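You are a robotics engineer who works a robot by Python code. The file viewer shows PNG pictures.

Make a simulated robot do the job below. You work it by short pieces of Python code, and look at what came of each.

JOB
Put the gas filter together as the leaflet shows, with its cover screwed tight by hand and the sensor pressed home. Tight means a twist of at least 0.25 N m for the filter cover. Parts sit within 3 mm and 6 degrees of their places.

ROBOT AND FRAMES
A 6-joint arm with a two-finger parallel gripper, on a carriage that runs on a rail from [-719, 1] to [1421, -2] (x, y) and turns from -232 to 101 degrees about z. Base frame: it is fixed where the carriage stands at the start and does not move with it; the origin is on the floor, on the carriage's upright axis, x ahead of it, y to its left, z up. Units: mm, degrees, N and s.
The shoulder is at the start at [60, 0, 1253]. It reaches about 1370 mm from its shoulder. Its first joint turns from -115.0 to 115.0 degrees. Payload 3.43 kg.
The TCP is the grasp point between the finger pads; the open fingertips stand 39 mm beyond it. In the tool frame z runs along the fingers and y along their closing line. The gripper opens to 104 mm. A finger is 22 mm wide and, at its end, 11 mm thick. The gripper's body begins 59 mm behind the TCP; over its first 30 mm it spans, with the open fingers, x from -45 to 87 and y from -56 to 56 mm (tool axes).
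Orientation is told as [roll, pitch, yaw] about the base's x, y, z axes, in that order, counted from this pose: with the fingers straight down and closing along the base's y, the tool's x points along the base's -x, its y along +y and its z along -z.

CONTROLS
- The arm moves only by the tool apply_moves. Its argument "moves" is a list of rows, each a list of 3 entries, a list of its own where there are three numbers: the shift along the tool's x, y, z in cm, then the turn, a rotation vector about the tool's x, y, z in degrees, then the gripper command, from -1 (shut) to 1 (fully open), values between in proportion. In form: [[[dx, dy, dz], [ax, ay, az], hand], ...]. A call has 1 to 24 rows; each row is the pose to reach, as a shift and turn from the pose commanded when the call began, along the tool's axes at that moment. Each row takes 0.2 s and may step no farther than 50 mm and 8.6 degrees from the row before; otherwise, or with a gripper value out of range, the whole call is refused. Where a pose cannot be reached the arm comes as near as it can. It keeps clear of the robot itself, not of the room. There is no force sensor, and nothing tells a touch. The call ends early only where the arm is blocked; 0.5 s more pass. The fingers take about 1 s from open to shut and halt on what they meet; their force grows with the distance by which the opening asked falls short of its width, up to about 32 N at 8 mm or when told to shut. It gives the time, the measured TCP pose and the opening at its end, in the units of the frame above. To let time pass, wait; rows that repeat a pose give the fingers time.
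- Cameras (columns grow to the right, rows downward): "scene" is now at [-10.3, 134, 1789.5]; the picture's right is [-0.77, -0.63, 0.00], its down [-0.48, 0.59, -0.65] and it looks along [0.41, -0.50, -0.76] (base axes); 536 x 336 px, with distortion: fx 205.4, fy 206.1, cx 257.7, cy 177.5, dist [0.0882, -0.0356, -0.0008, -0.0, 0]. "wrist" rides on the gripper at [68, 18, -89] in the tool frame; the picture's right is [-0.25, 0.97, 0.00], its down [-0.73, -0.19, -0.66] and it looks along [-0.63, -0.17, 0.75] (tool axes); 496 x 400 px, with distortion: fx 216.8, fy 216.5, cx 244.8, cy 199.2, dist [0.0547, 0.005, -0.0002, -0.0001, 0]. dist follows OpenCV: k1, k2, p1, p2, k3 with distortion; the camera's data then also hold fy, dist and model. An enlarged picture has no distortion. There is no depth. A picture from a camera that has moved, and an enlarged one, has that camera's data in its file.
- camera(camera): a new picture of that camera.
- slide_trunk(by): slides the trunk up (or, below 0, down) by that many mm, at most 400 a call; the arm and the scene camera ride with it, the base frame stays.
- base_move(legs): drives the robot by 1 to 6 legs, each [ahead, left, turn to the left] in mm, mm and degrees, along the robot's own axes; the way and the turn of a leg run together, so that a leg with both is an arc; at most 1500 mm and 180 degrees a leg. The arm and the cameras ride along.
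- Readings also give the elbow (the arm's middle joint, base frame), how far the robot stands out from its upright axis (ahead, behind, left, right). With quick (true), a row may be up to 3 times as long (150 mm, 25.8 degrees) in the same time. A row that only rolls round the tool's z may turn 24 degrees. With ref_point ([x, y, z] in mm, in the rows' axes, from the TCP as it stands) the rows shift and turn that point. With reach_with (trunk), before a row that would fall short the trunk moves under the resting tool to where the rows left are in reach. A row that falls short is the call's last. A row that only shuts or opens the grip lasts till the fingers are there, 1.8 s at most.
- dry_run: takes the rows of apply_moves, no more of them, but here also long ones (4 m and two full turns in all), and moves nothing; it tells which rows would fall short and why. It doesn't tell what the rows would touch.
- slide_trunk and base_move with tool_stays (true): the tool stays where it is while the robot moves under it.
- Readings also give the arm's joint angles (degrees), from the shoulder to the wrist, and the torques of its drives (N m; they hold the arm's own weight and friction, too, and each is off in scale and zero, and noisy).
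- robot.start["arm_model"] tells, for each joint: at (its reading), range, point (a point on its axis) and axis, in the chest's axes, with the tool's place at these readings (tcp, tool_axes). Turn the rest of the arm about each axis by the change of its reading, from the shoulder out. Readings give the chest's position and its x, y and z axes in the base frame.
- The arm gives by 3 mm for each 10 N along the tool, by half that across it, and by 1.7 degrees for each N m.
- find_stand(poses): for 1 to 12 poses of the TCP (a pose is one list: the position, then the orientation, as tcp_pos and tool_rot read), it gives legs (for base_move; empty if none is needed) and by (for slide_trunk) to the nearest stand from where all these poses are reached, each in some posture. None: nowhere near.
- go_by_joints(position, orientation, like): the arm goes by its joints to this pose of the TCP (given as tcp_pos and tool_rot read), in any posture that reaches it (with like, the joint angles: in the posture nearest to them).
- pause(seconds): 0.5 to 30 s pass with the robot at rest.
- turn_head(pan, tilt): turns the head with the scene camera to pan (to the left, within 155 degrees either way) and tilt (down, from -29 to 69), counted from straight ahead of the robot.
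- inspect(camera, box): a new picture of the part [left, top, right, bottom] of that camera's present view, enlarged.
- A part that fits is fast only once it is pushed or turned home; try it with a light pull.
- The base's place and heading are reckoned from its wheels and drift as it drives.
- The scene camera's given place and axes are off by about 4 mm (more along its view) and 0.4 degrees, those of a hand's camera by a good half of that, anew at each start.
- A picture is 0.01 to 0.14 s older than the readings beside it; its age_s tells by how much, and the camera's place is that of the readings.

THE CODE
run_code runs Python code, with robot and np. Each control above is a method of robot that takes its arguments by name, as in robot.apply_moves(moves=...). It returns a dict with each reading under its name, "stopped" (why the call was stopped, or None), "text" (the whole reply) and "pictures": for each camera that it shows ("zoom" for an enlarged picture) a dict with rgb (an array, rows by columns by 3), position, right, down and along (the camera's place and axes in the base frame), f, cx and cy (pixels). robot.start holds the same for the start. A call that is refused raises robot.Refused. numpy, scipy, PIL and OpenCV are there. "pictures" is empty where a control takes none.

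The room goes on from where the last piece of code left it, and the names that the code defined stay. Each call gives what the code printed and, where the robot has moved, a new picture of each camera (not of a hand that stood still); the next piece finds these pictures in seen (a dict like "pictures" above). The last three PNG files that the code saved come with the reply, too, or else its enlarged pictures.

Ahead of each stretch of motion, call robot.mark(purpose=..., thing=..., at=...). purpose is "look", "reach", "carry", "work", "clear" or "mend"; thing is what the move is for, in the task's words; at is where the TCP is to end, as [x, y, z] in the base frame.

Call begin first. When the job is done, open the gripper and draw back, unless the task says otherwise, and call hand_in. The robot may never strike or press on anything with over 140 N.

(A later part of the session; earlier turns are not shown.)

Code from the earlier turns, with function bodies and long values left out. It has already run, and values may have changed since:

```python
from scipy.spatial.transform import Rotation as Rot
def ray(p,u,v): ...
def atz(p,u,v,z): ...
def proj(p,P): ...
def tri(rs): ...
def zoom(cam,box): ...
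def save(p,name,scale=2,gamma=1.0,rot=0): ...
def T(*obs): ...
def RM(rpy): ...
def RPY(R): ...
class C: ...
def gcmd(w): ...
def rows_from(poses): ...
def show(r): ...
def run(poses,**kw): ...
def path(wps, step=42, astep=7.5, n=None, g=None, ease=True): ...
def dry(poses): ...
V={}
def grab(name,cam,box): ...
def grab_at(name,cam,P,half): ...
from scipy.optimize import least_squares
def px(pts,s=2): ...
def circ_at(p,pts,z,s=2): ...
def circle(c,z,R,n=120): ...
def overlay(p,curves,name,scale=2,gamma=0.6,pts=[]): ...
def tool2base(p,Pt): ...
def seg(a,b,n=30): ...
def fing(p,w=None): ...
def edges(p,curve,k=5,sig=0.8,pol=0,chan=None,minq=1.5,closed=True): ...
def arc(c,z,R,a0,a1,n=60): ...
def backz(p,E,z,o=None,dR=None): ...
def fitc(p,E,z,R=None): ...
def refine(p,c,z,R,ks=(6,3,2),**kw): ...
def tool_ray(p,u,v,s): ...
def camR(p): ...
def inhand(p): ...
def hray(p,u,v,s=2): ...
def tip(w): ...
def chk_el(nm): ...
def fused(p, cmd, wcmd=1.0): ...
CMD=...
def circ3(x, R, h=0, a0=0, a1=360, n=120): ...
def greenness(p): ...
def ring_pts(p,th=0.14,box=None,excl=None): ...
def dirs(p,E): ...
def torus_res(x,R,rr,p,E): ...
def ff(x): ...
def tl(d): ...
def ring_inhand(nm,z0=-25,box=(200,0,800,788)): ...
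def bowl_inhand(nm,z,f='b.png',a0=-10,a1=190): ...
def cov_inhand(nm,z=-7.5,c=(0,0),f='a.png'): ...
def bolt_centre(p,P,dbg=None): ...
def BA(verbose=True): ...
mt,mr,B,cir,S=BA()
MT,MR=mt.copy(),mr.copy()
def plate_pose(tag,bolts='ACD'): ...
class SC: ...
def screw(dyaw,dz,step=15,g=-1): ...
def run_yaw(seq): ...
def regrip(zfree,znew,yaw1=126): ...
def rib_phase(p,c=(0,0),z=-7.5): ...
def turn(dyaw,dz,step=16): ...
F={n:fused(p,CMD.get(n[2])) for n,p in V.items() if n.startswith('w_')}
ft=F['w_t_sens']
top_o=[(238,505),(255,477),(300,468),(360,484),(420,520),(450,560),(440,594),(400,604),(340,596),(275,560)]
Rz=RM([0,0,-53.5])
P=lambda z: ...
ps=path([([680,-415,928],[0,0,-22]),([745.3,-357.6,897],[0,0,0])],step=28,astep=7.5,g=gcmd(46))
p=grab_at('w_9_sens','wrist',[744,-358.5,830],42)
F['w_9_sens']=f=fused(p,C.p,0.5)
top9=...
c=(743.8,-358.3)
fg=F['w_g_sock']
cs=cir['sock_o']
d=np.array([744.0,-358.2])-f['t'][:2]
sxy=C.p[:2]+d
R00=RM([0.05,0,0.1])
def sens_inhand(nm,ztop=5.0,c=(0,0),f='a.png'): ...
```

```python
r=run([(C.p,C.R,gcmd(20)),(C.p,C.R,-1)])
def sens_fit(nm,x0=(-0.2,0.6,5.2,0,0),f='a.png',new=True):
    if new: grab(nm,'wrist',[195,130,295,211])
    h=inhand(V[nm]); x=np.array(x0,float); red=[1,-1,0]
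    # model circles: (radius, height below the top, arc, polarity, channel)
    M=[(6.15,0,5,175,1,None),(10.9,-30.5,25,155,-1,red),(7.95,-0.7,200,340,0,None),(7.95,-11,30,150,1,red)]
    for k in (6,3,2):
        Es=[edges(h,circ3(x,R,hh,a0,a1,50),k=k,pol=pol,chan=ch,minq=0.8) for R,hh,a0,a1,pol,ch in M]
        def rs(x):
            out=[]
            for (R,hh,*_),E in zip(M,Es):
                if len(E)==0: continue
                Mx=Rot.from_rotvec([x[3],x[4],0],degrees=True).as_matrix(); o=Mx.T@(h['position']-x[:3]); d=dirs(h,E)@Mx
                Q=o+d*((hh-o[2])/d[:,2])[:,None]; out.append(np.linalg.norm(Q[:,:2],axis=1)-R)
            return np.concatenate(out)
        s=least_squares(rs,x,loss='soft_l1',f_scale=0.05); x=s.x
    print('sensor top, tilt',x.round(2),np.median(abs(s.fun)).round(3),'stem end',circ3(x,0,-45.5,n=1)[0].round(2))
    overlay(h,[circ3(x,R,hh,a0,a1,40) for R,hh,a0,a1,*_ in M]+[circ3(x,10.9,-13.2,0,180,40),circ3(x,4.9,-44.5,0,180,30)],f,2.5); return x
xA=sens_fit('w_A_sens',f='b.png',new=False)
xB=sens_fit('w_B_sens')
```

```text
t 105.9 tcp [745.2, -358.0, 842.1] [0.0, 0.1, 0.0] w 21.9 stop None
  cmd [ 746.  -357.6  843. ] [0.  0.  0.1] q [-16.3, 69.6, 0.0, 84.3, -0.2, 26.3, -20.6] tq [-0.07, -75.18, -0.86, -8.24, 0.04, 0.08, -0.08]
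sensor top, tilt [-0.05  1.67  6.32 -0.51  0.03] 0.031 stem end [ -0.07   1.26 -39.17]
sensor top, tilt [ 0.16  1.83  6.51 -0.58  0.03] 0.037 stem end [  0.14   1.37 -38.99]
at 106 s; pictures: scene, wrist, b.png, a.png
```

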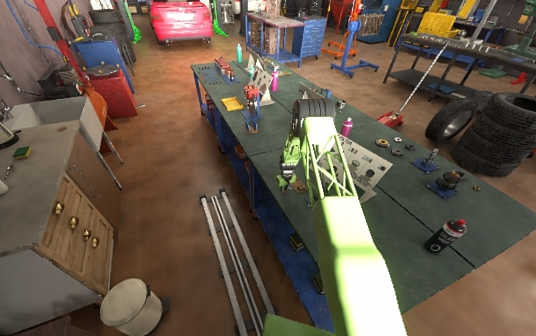

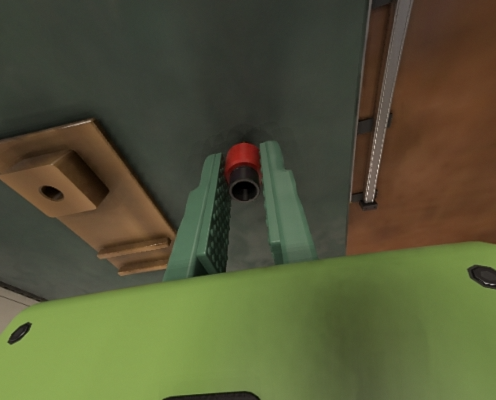

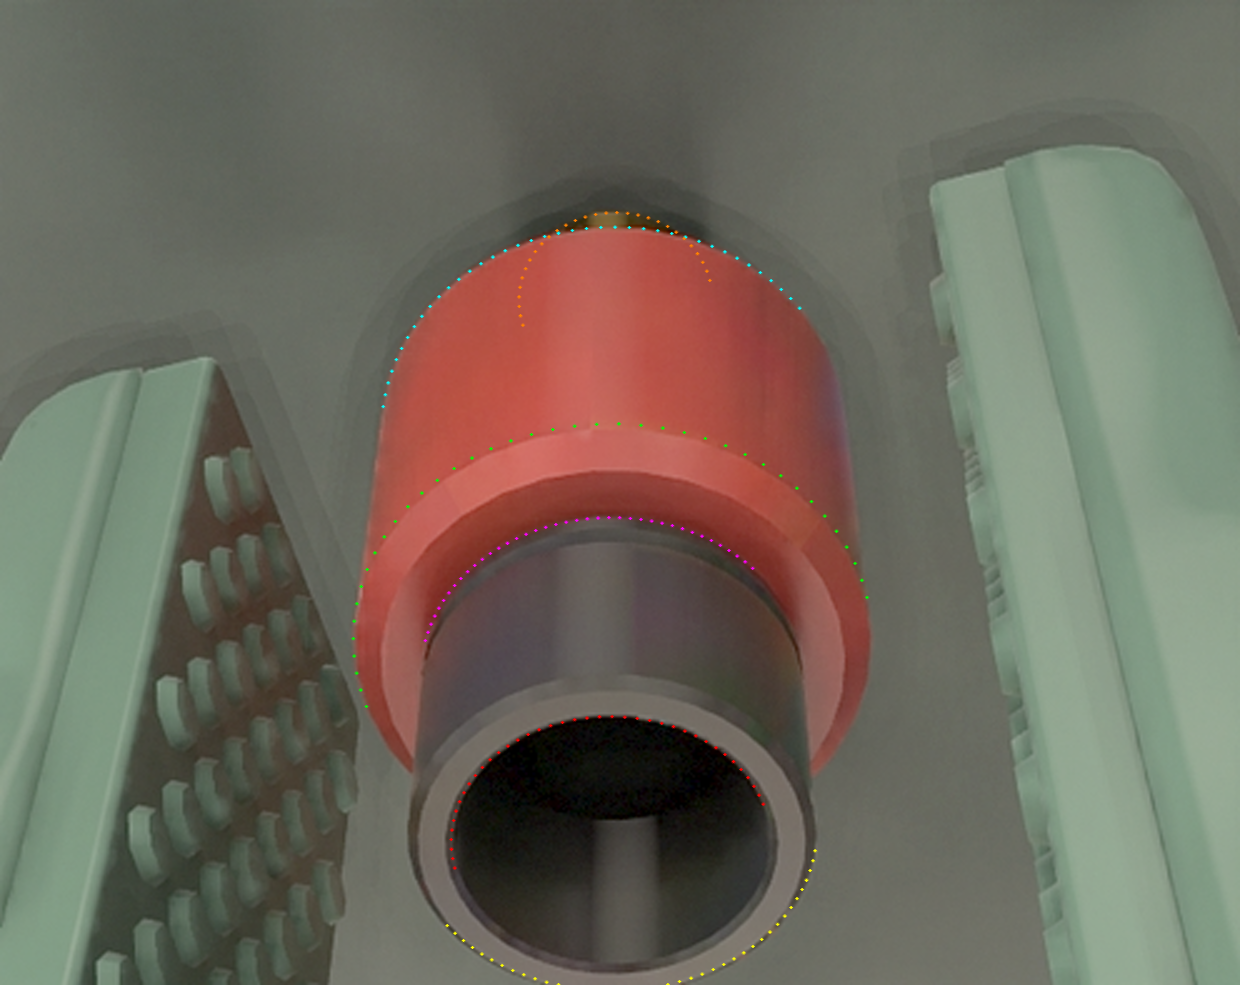

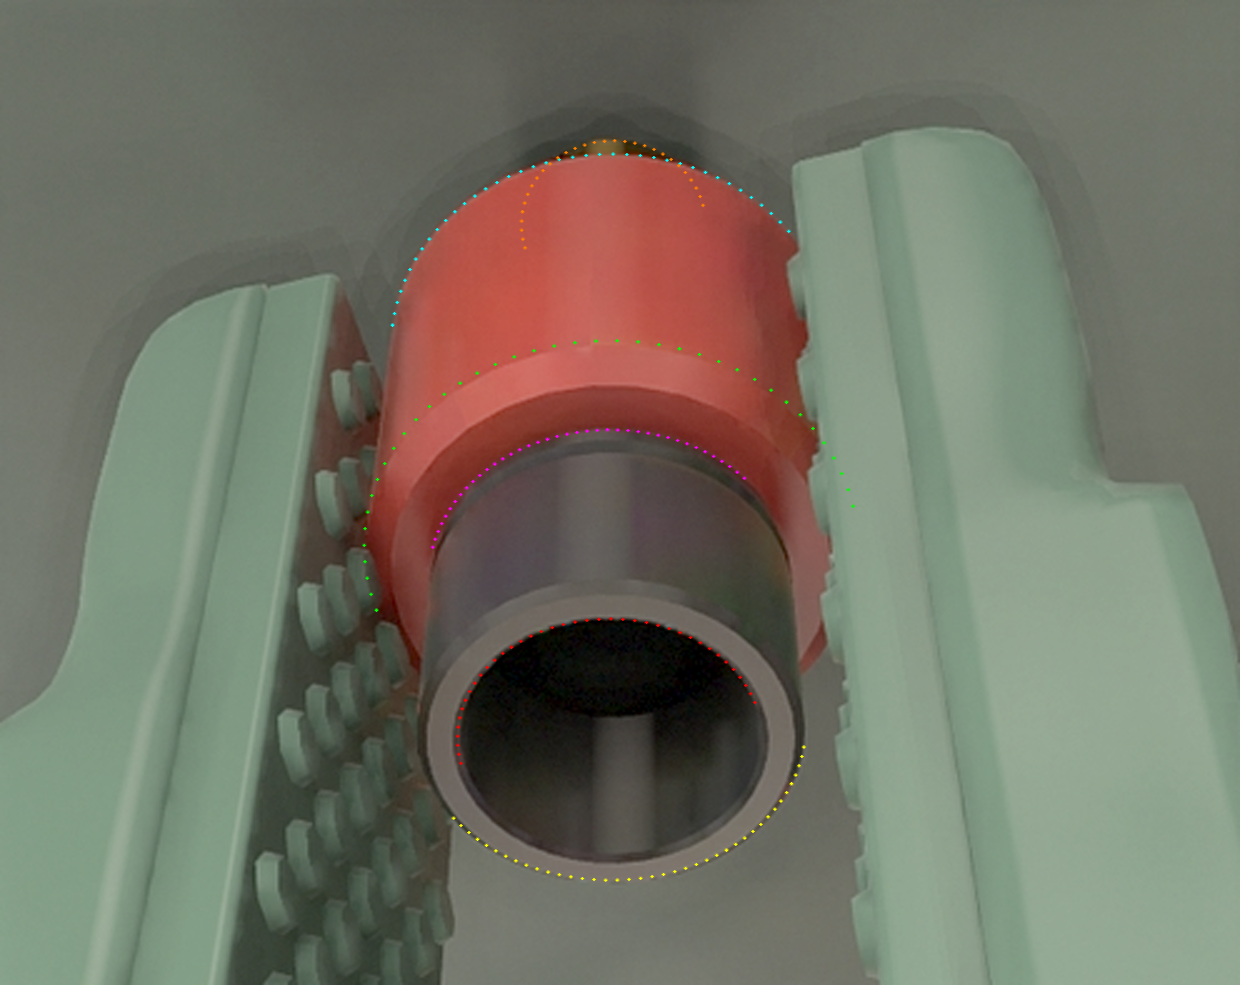

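```python
robot.mark(purpose='carry',thing='sensor',at=[523.3,-497.3,887])
ps=path([([735,-362,876],[0,0,0]),([610,-408,900],[0,0,0]),([535,-462,899],[0,0,0]),([524.9,-496.3,888],[0,0,0])],step=28)
dry(ps); r=run(ps); CMD['C']=tuple(C.p)
xC=sens_fit('w_C_sens',x0=xB,f='b.png')
def sock_inhand(nm,zg,f='a.png',c=(0,1),new=True):
    if new: grab(nm,'wrist',[203,92,286,159])
    h=inhand(V[nm]); R=cs[3]
    for k in (10,4,2):
        E=edges(h,arc(c,zg,R,-5,185,100),k=k,pol=-1); x,e,n=fitc(h,E,zg); c,R=x[:2],x[2]
    print('socket',x,e,n,'z by radius',round(MT[2]*-1-(-MT[2]-zg)*cs[3]/R,2))
    overlay(h,[circle(c,zg,R),circle(c,zg,5.9),circle((0.05,1.1),-39,4.9)],f,2.5); return x,E,h
xs_,E,h=sock_inhand('w_C_sock',840.4-888)
save(grab_at('s_C','scene',[530,-497,850],25),'c.png',3,0.6)
```

```text
every row is in reach
t 108.9 tcp [525.7, -496.8, 888.2] [0.0, 0.1, -0.1] w 21.9 stop None
  cmd [ 524.9 -496.3  888. ] [0. 0. 0.] q [-0.7, 61.6, 0.0, 105.3, -0.6, 13.2, -35.8] tq [-0.35, -68.72, -0.87, -4.66, 0.05, 0.05, -0.12]
sensor top, tilt [ 0.26  2.18  7.04 -0.9   0.12] 0.033 stem end [  0.17   1.46 -38.45]
socket [ 0.05  0.69 13.05] 0.022 99 z by radius -43.59
at 109 s; pictures: scene, wrist, b.png, a.png, c.png
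```

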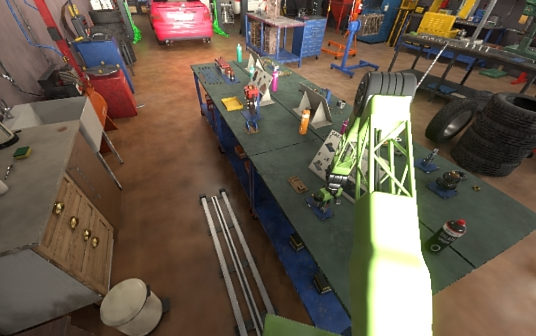

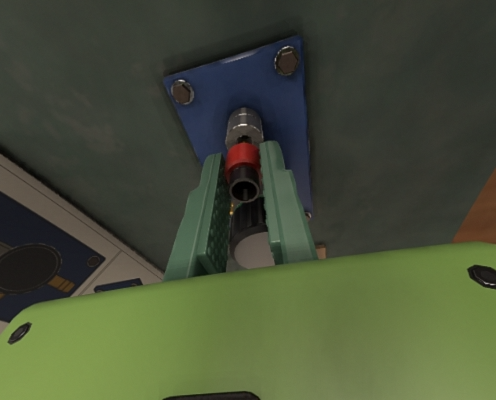

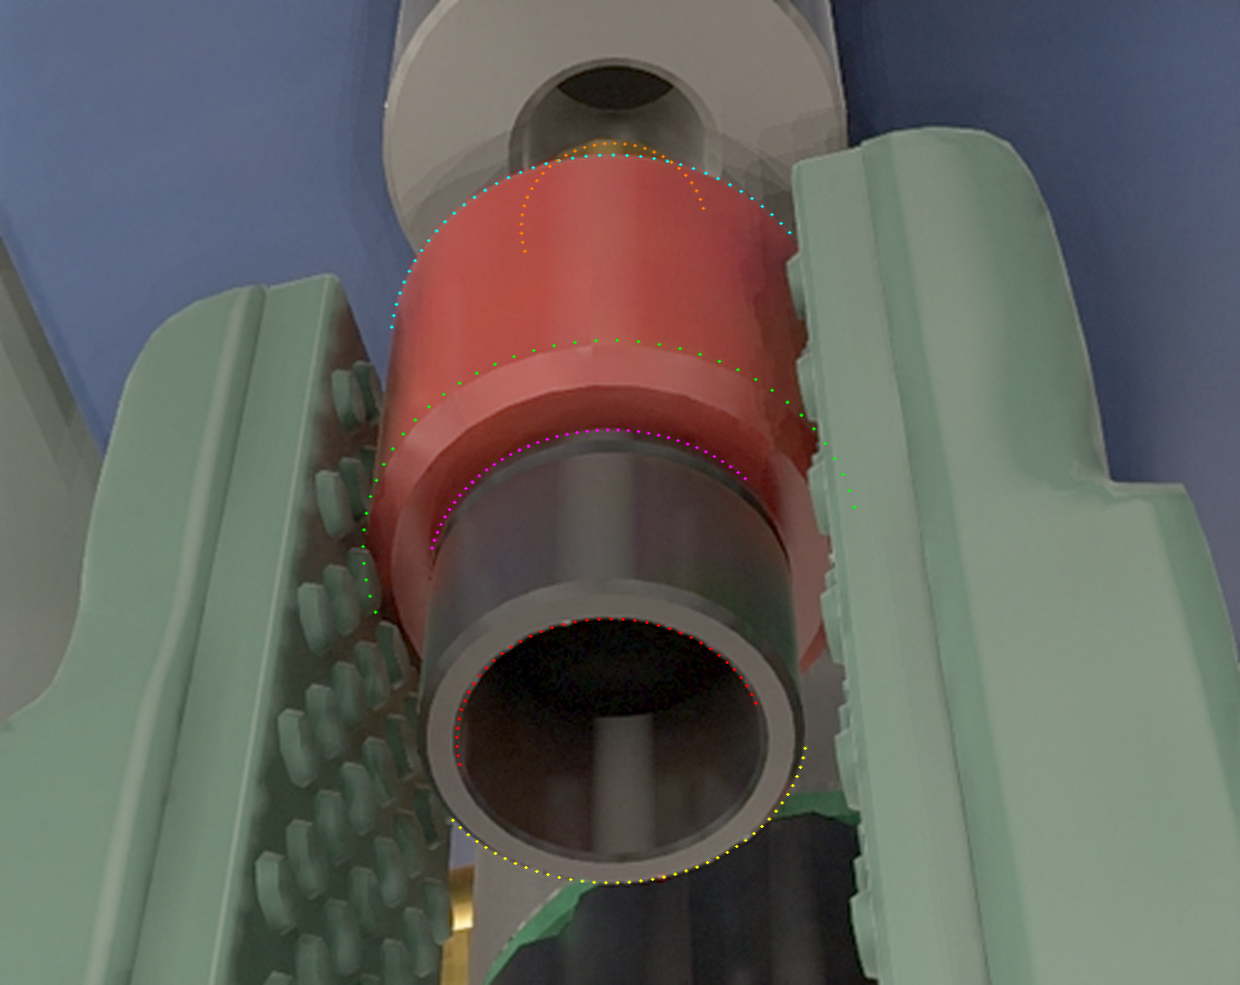

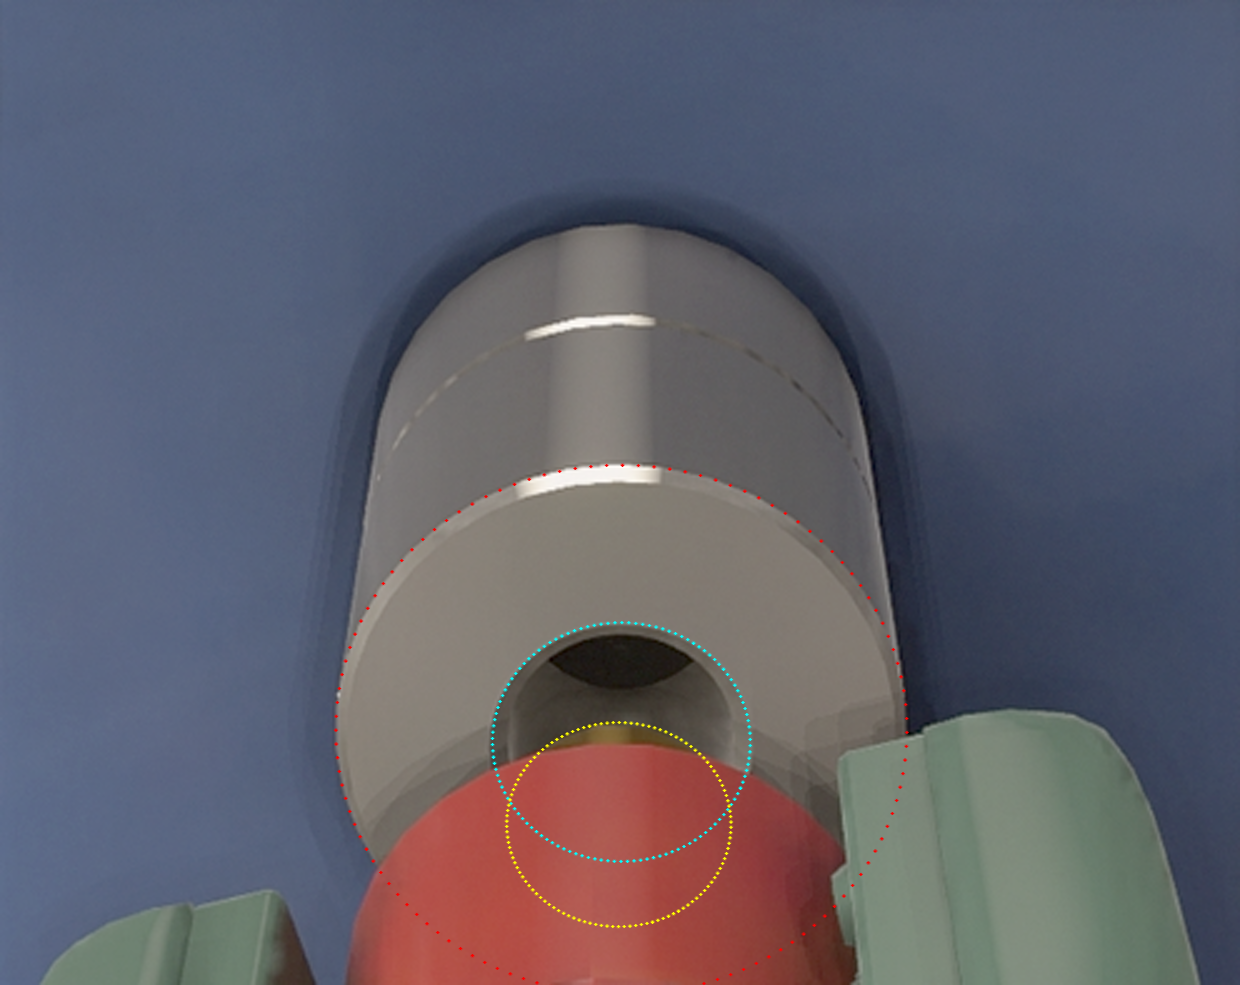

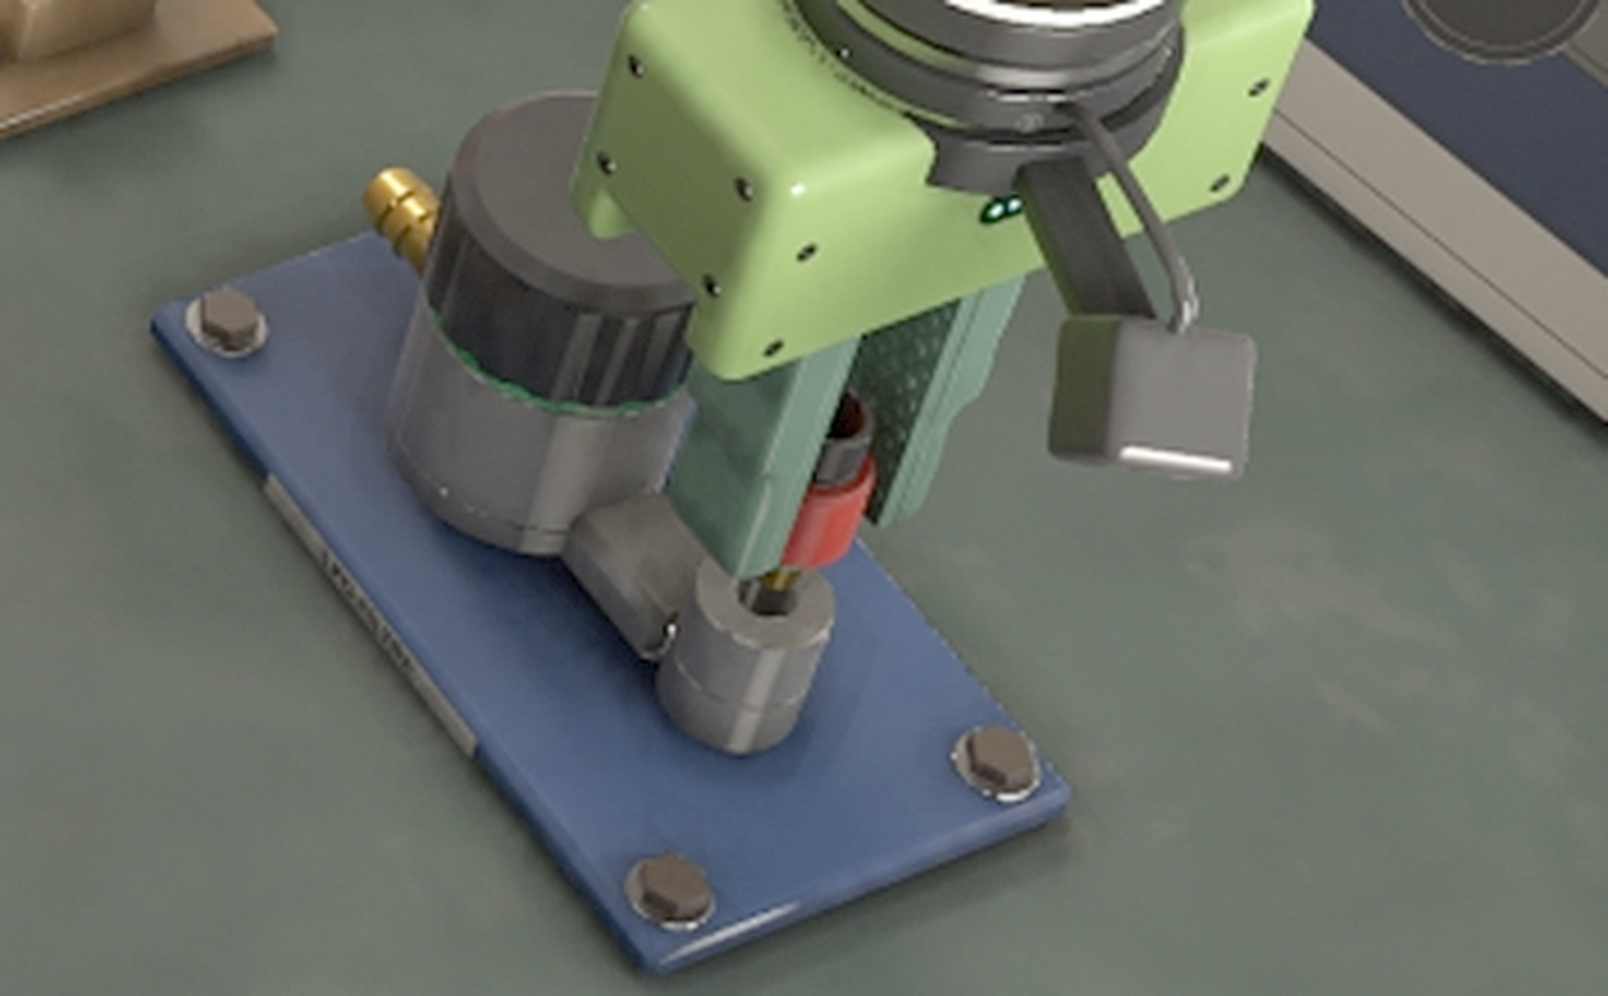

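```python
t,R=plate_pose('C','AB'); print('socket in tool',(R.T@(cs[:3]-t)).round(2))
zg=-(R.T@(cs[:3]-t))[2]
Eh=edges(h,arc((0.05,0.69),zg,5.9,10,170,60),k=3,pol=1); print('hole',fitc(h,Eh,zg), 'outer',fitc(h,E,zg-0.5))
Es=edges(h,arc((0.05,1.1),-38.8,4.9,65,115,20),k=3,pol=0); print('stem',fitc(h,Es,-38.8,R=4.9))
```

```text
pose by ['A', 'B'] [ 524.01 -496.68  887.28] [-0.05  0.1   0.1 ] cost 1.0
socket in tool [ 1.71 -0.54 46.93]
hole (array([-0.05,  0.07,  6.29]), np.float64(0.094), 60) outer (array([ 0.07,  0.77, 13.03]), np.float64(0.022), 99)
stem (array([ 0.07,  1.07, 15.  ]), np.float64(0.03), 20)
at 109 s; pictures: 348_zoom.png, 350_zoom.png
```

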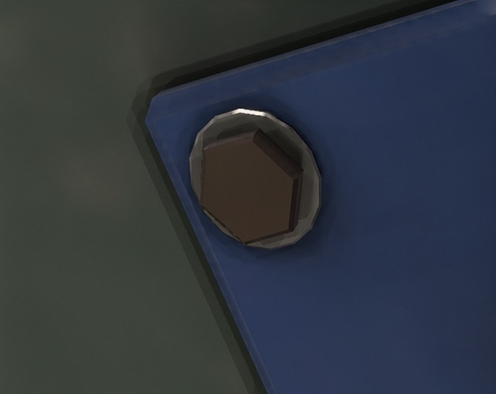

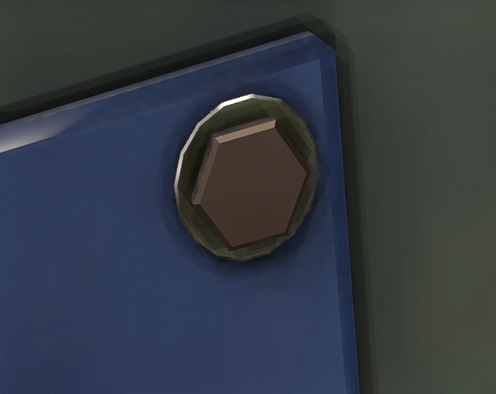

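```python
kxy=C.p[:2]+np.array([0.25,0.0]); Rs=RM([0,0,0])
r=run([([*kxy,z],Rs,-1) for z in (885,882,879.5,877,874.5)])
xD=sens_fit('w_D_sens',x0=xB,f='b.png')
t,R=plate_pose('D','AB'); print('socket in tool',(R.T@(cs[:3]-t)).round(2))
save(grab_at('s_D','scene',[530,-497,850],25),'c.png',3,0.6)
```

```text
t 110.4 tcp [523.6, -496.1, 874.5] [0.0, 0.1, 0.0] w 21.9 stop None
  cmd [ 525.2 -496.3  874.5] [0. 0. 0.] q [-0.7, 62.6, 0.0, 105.0, -0.7, 12.6, -35.6] tq [0.07, -66.64, -0.89, -4.98, -0.05, -0.11, -0.07]
sensor top, tilt [ 0.22  2.08  6.87 -0.79  0.05] 0.031 stem end [  0.17   1.45 -38.62]
pose by ['A', 'B'] [ 523.85 -496.59  875.18] [-0.06  0.09  0.1 ] cost 1.4
socket in tool [ 1.57 -0.64 34.82]
at 110 s; pictures: scene, wrist, b.png, c.png
```

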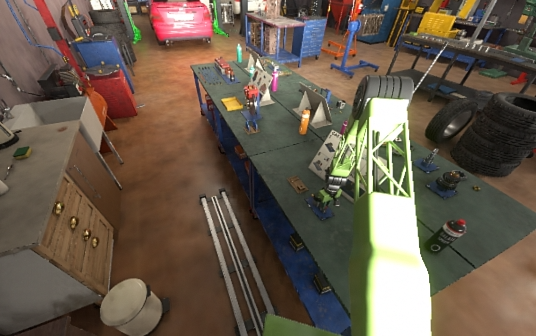

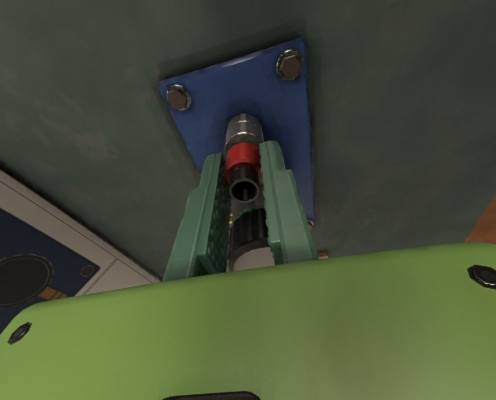

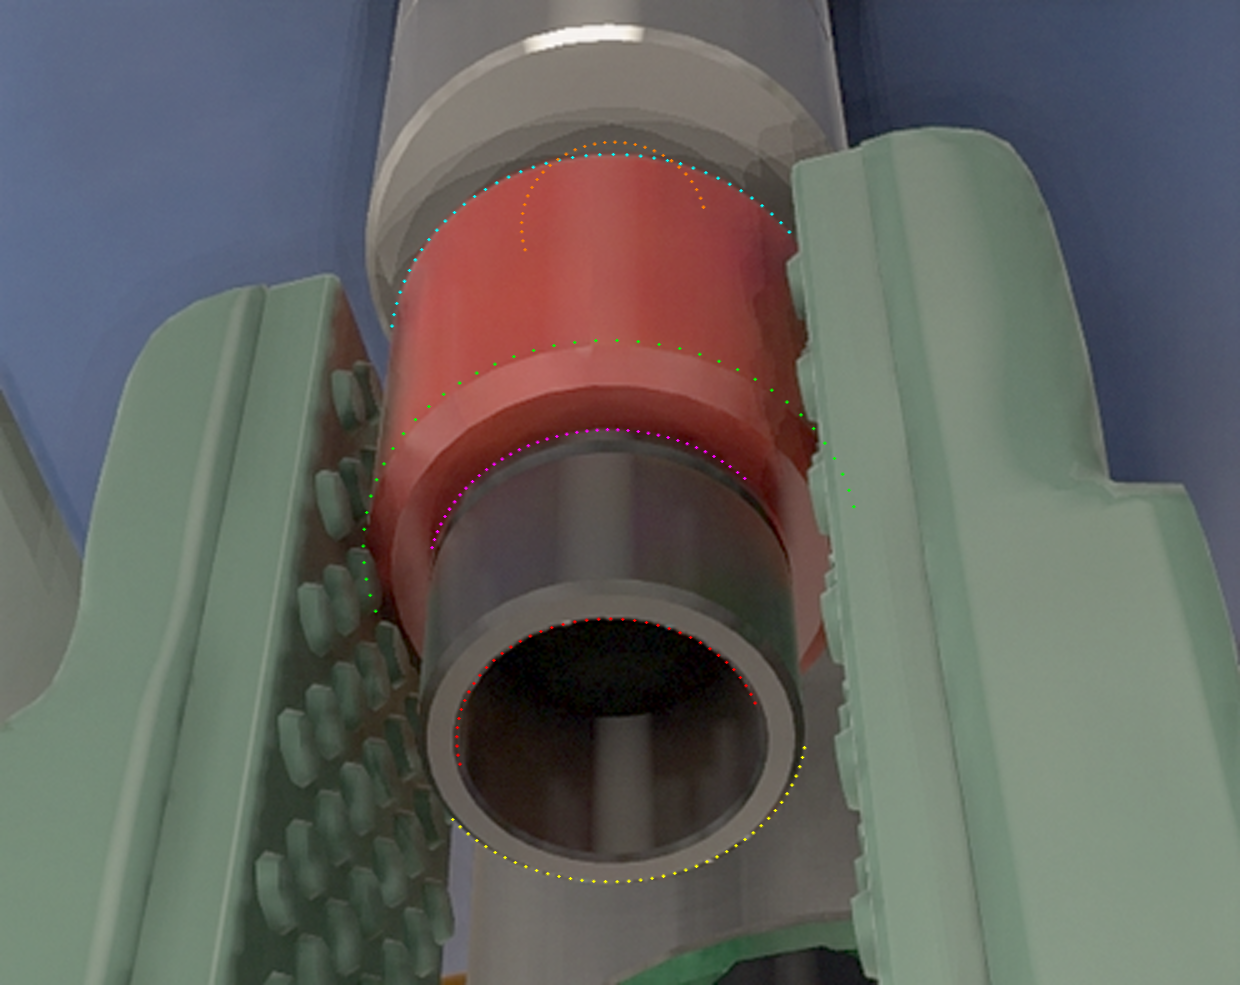

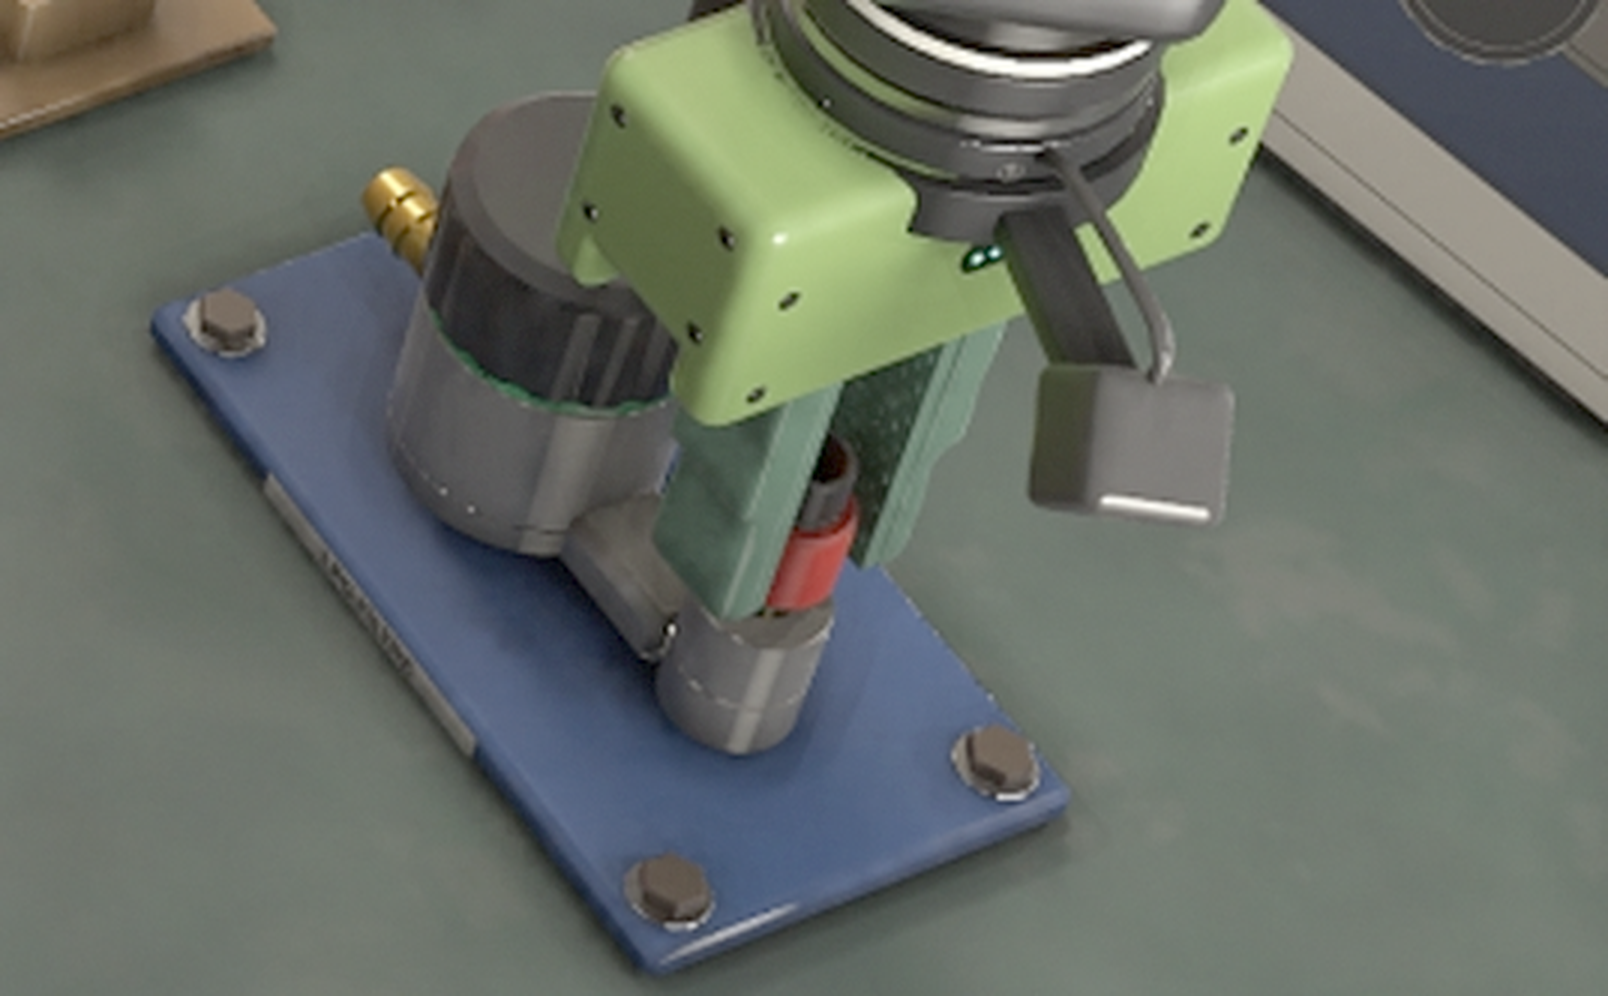

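```python
robot.mark(purpose='work',thing='sensor',at=[523.5,-497,866])
r=run([([*kxy,z],Rs,-1) for z in (872,869.5,867,864.5,862,859.5)])
xE=sens_fit('w_E_sens',x0=xB,f='b.png')
t,R=plate_pose('E','AB'); print('socket in tool',(R.T@(cs[:3]-t)).round(2))
save(grab_at('s_E','scene',[530,-497,850],25),'c.png',3,0.6)
```

```text
t 111.7 tcp [523.7, -497.5, 867.7] [-0.1, 0.1, 0.0] w 21.9 stop None
  cmd [ 525.2 -496.3  859.5] [0. 0. 0.] q [-0.7, 63.3, 0.0, 104.6, -0.8, 12.3, -35.6] tq [-0.01, -52.14, -0.84, -3.44, -0.06, -0.39, -0.09]
sensor top, tilt [ 0.23  2.15  6.98 -0.91  0.06] 0.032 stem end [  0.18   1.43 -38.51]
pose by ['A', 'B'] [ 523.77 -496.58  867.22] [-0.12  0.06  0.06] cost 2.3
socket in tool [ 1.52 -0.63 26.87]
at 112 s; pictures: scene, wrist, b.png, c.png
```

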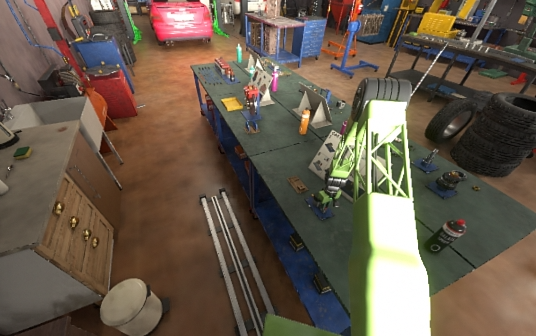

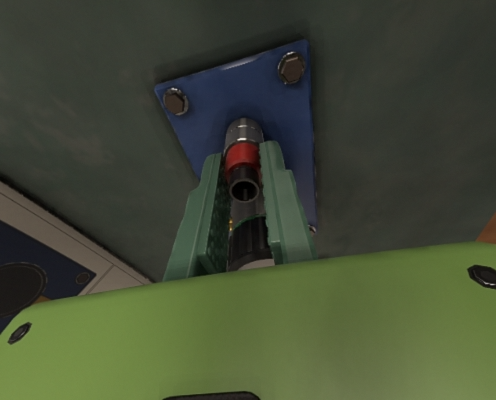

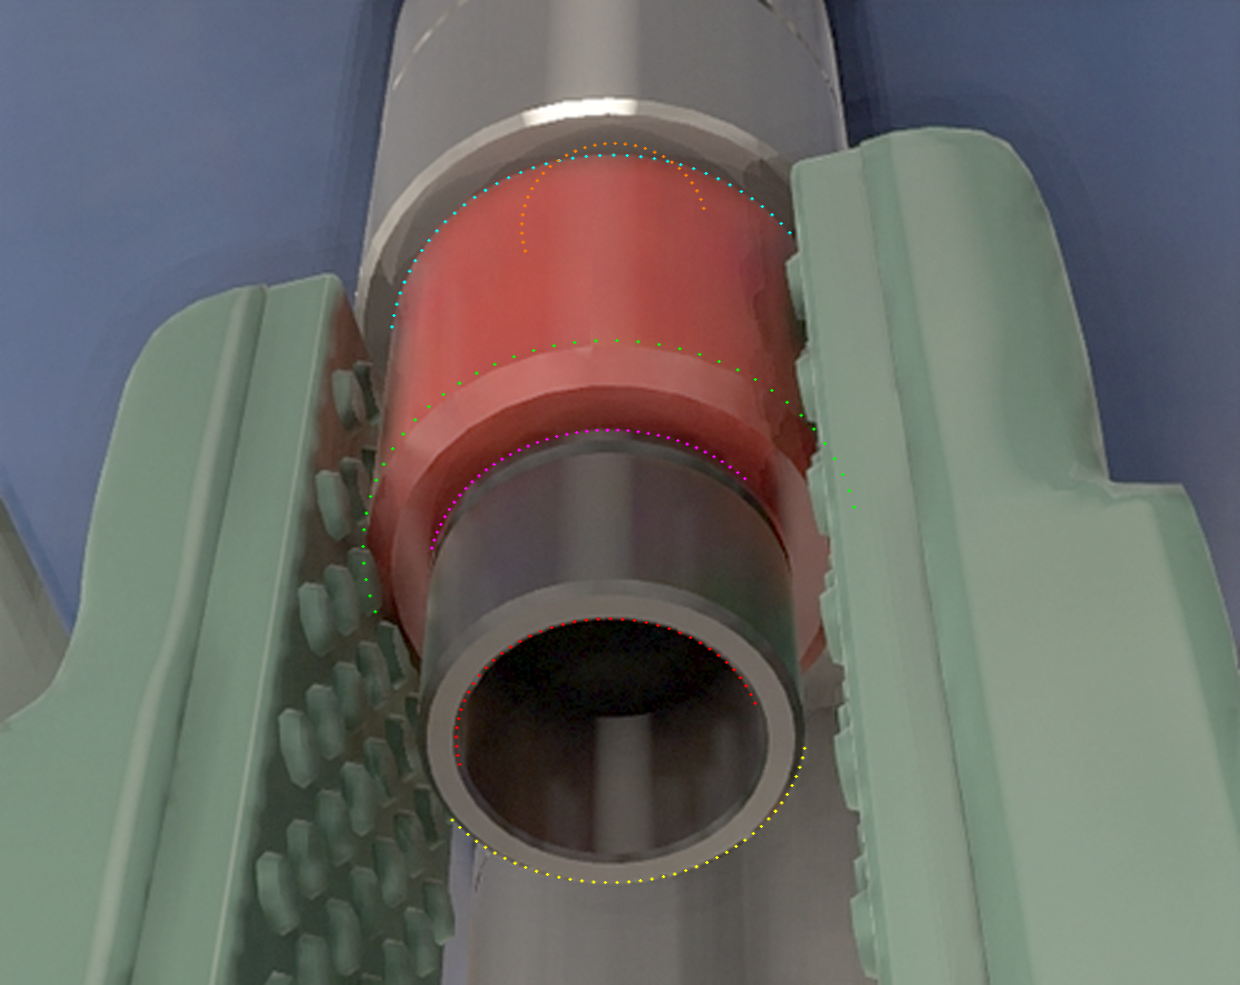

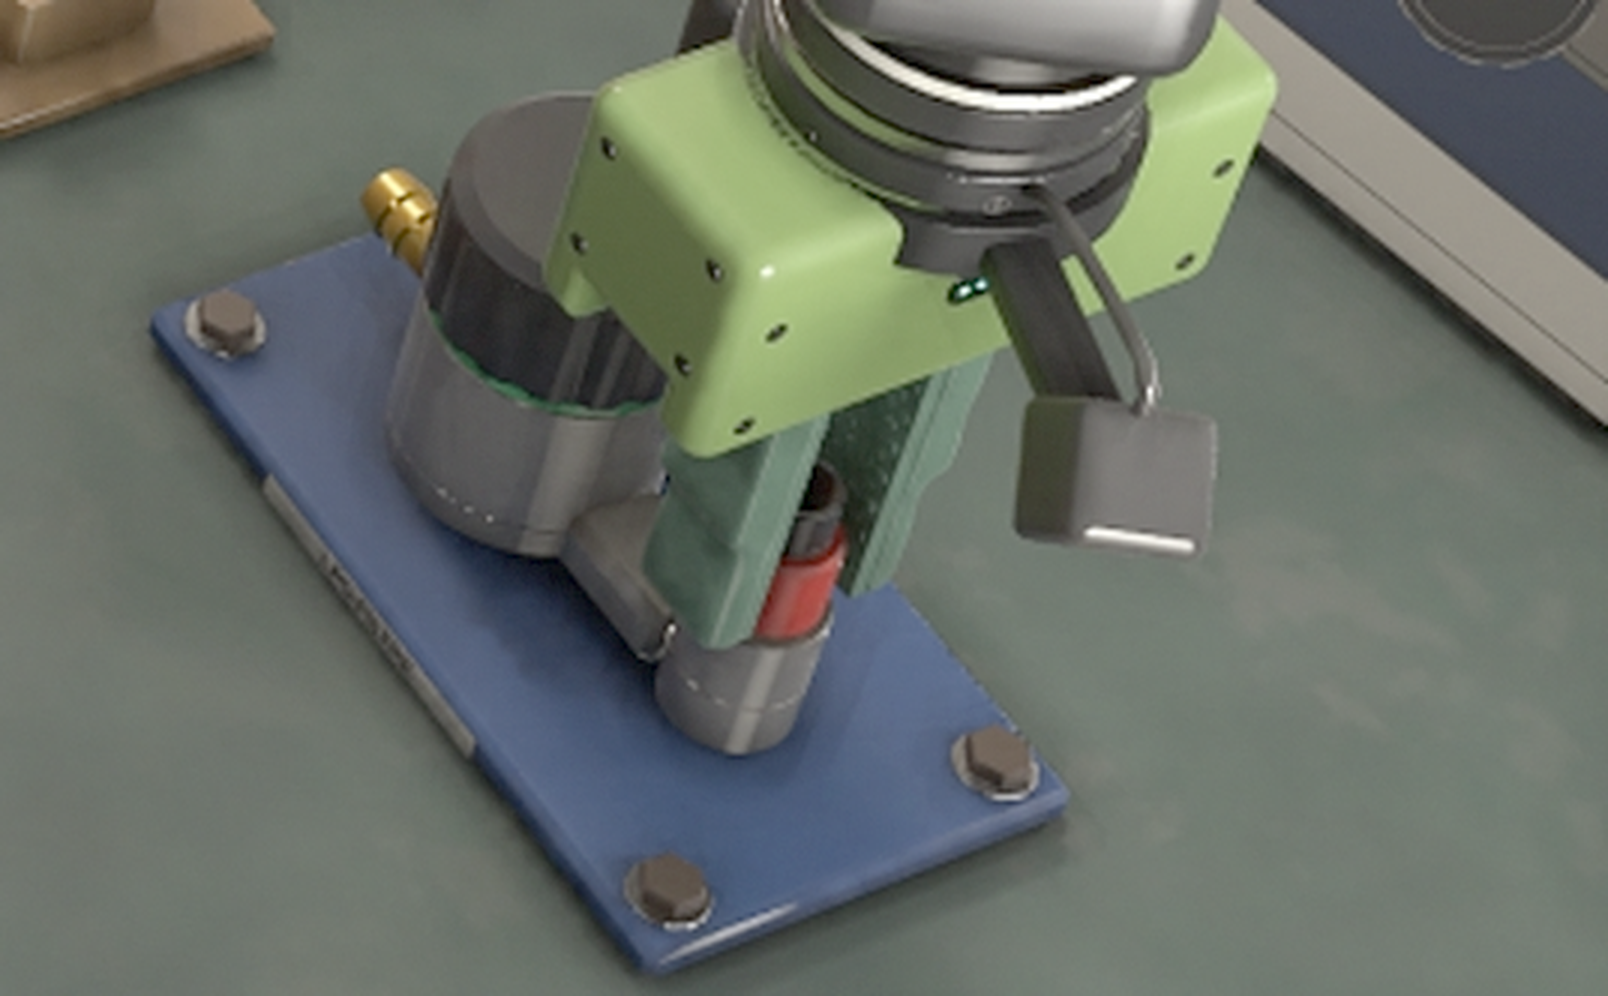

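```python
r=run([([*kxy,z],Rs,-1) for z in (857,854.5)])
xF=sens_fit('w_F_sens',x0=xB,f='b.png')
t,R=plate_pose('F','AB'); print('socket in tool',(R.T@(cs[:3]-t)).round(2))
def sock_edge(nm,zg=-27.4):
    h=inhand(V[nm]); E=edges(h,arc((0.07,0.9),zg,13.03,30,150,60),k=5,pol=-1); return fitc(h,E,zg,R=13.03)
print(sock_edge('w_E_sens'),sock_edge('w_F_sens'))
```

```text
t 112.3 tcp [523.7, -497.5, 867.6] [-0.1, 0.1, 0.0] w 21.9 stop None
  cmd [ 525.2 -496.3  854.5] [0. 0. 0.] q [-0.7, 63.3, 0.0, 104.6, -0.9, 12.3, -35.5] tq [-0.09, -42.9, -0.93, -2.41, 0.08, -0.87, -0.08]
sensor top, tilt [ 0.21  2.12  6.98 -0.86  0.01] 0.03 stem end [  0.2    1.43 -38.52]
pose by ['A', 'B'] [ 523.79 -496.59  867.14] [-0.14  0.05  0.06] cost 2.3
socket in tool [ 1.55 -0.61 26.78]
(array([-0.13,  0.61, 15.  ]), np.float64(0.022), 58) (array([-0.12,  0.59, 15.  ]), np.float64(0.016), 58)
at 112 s; pictures: scene, wrist, b.png
```

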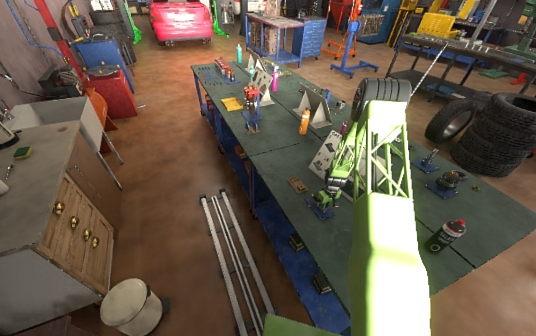

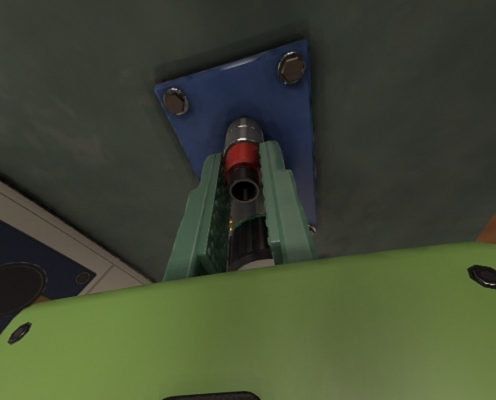

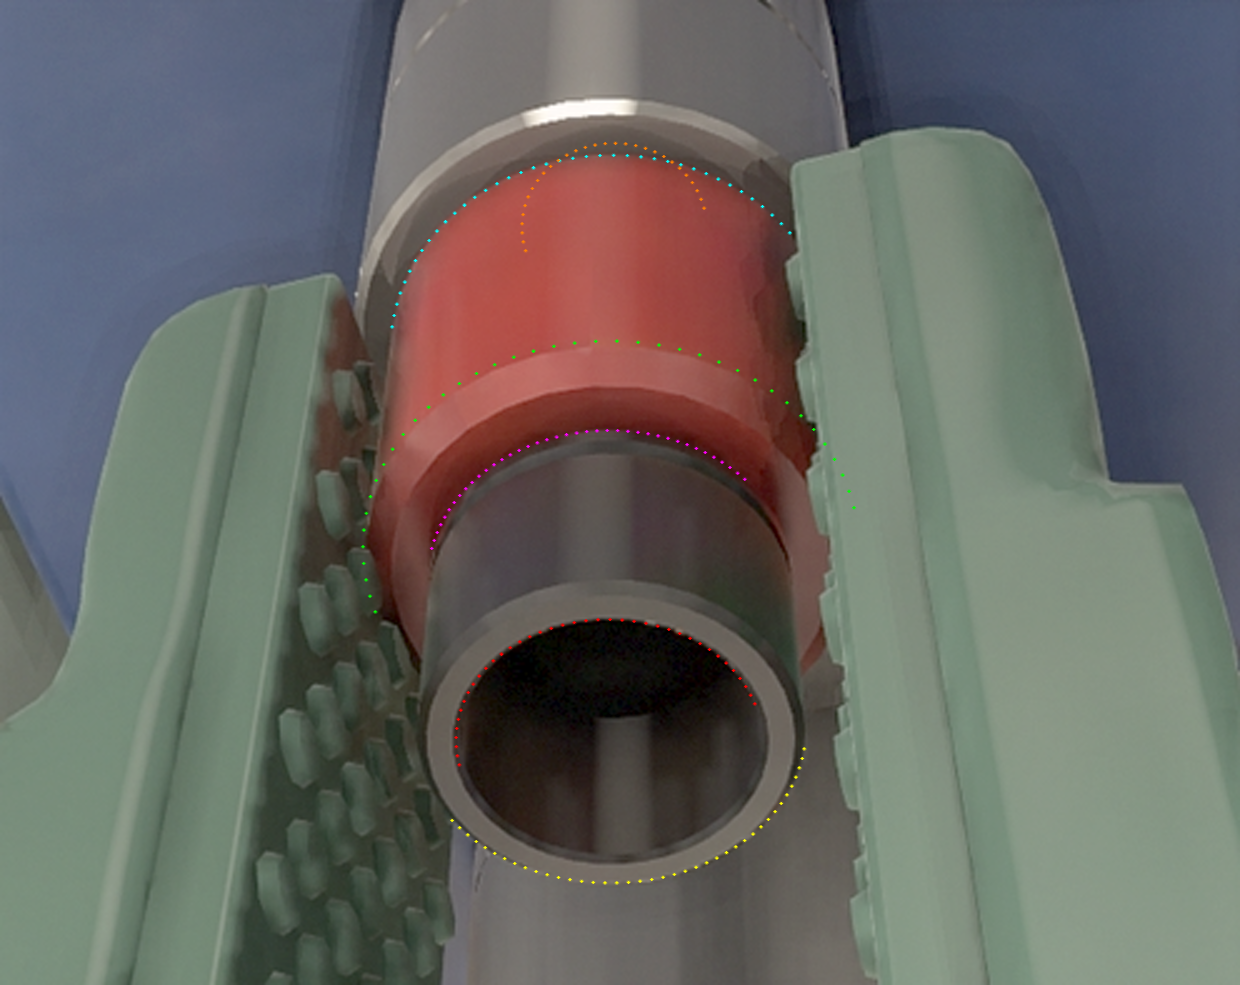

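```python
r=run([([*kxy,z],Rs,-1) for z in (860,865,867.5,869.3)])
xG=sens_fit('w_G_sens',x0=xB,f='b.png')
t,R=plate_pose('G','AB'); print('socket in tool',(R.T@(cs[:3]-t)).round(2)); print(sock_edge('w_G_sens'))
```

```text
t 113.2 tcp [523.8, -497.5, 867.6] [0.0, 0.1, 0.0] w 21.9 stop None
  cmd [ 525.2 -496.3  869.3] [0. 0. 0.] q [-0.7, 63.1, 0.0, 104.8, -0.7, 12.2, -35.6] tq [0.08, -71.46, -0.91, -4.65, 0.1, 0.06, -0.13]
sensor top, tilt [ 0.19  2.09  6.94 -0.83 -0.02] 0.031 stem end [  0.21   1.43 -38.55]
pose by ['A', 'B'] [ 523.81 -496.64  867.17] [-0.06  0.05  0.06] cost 2.2
socket in tool [ 1.56 -0.6  26.81]
(array([-0.12,  0.62, 15.  ]), np.float64(0.019), 58)
at 113 s; pictures: scene, wrist, b.png
```

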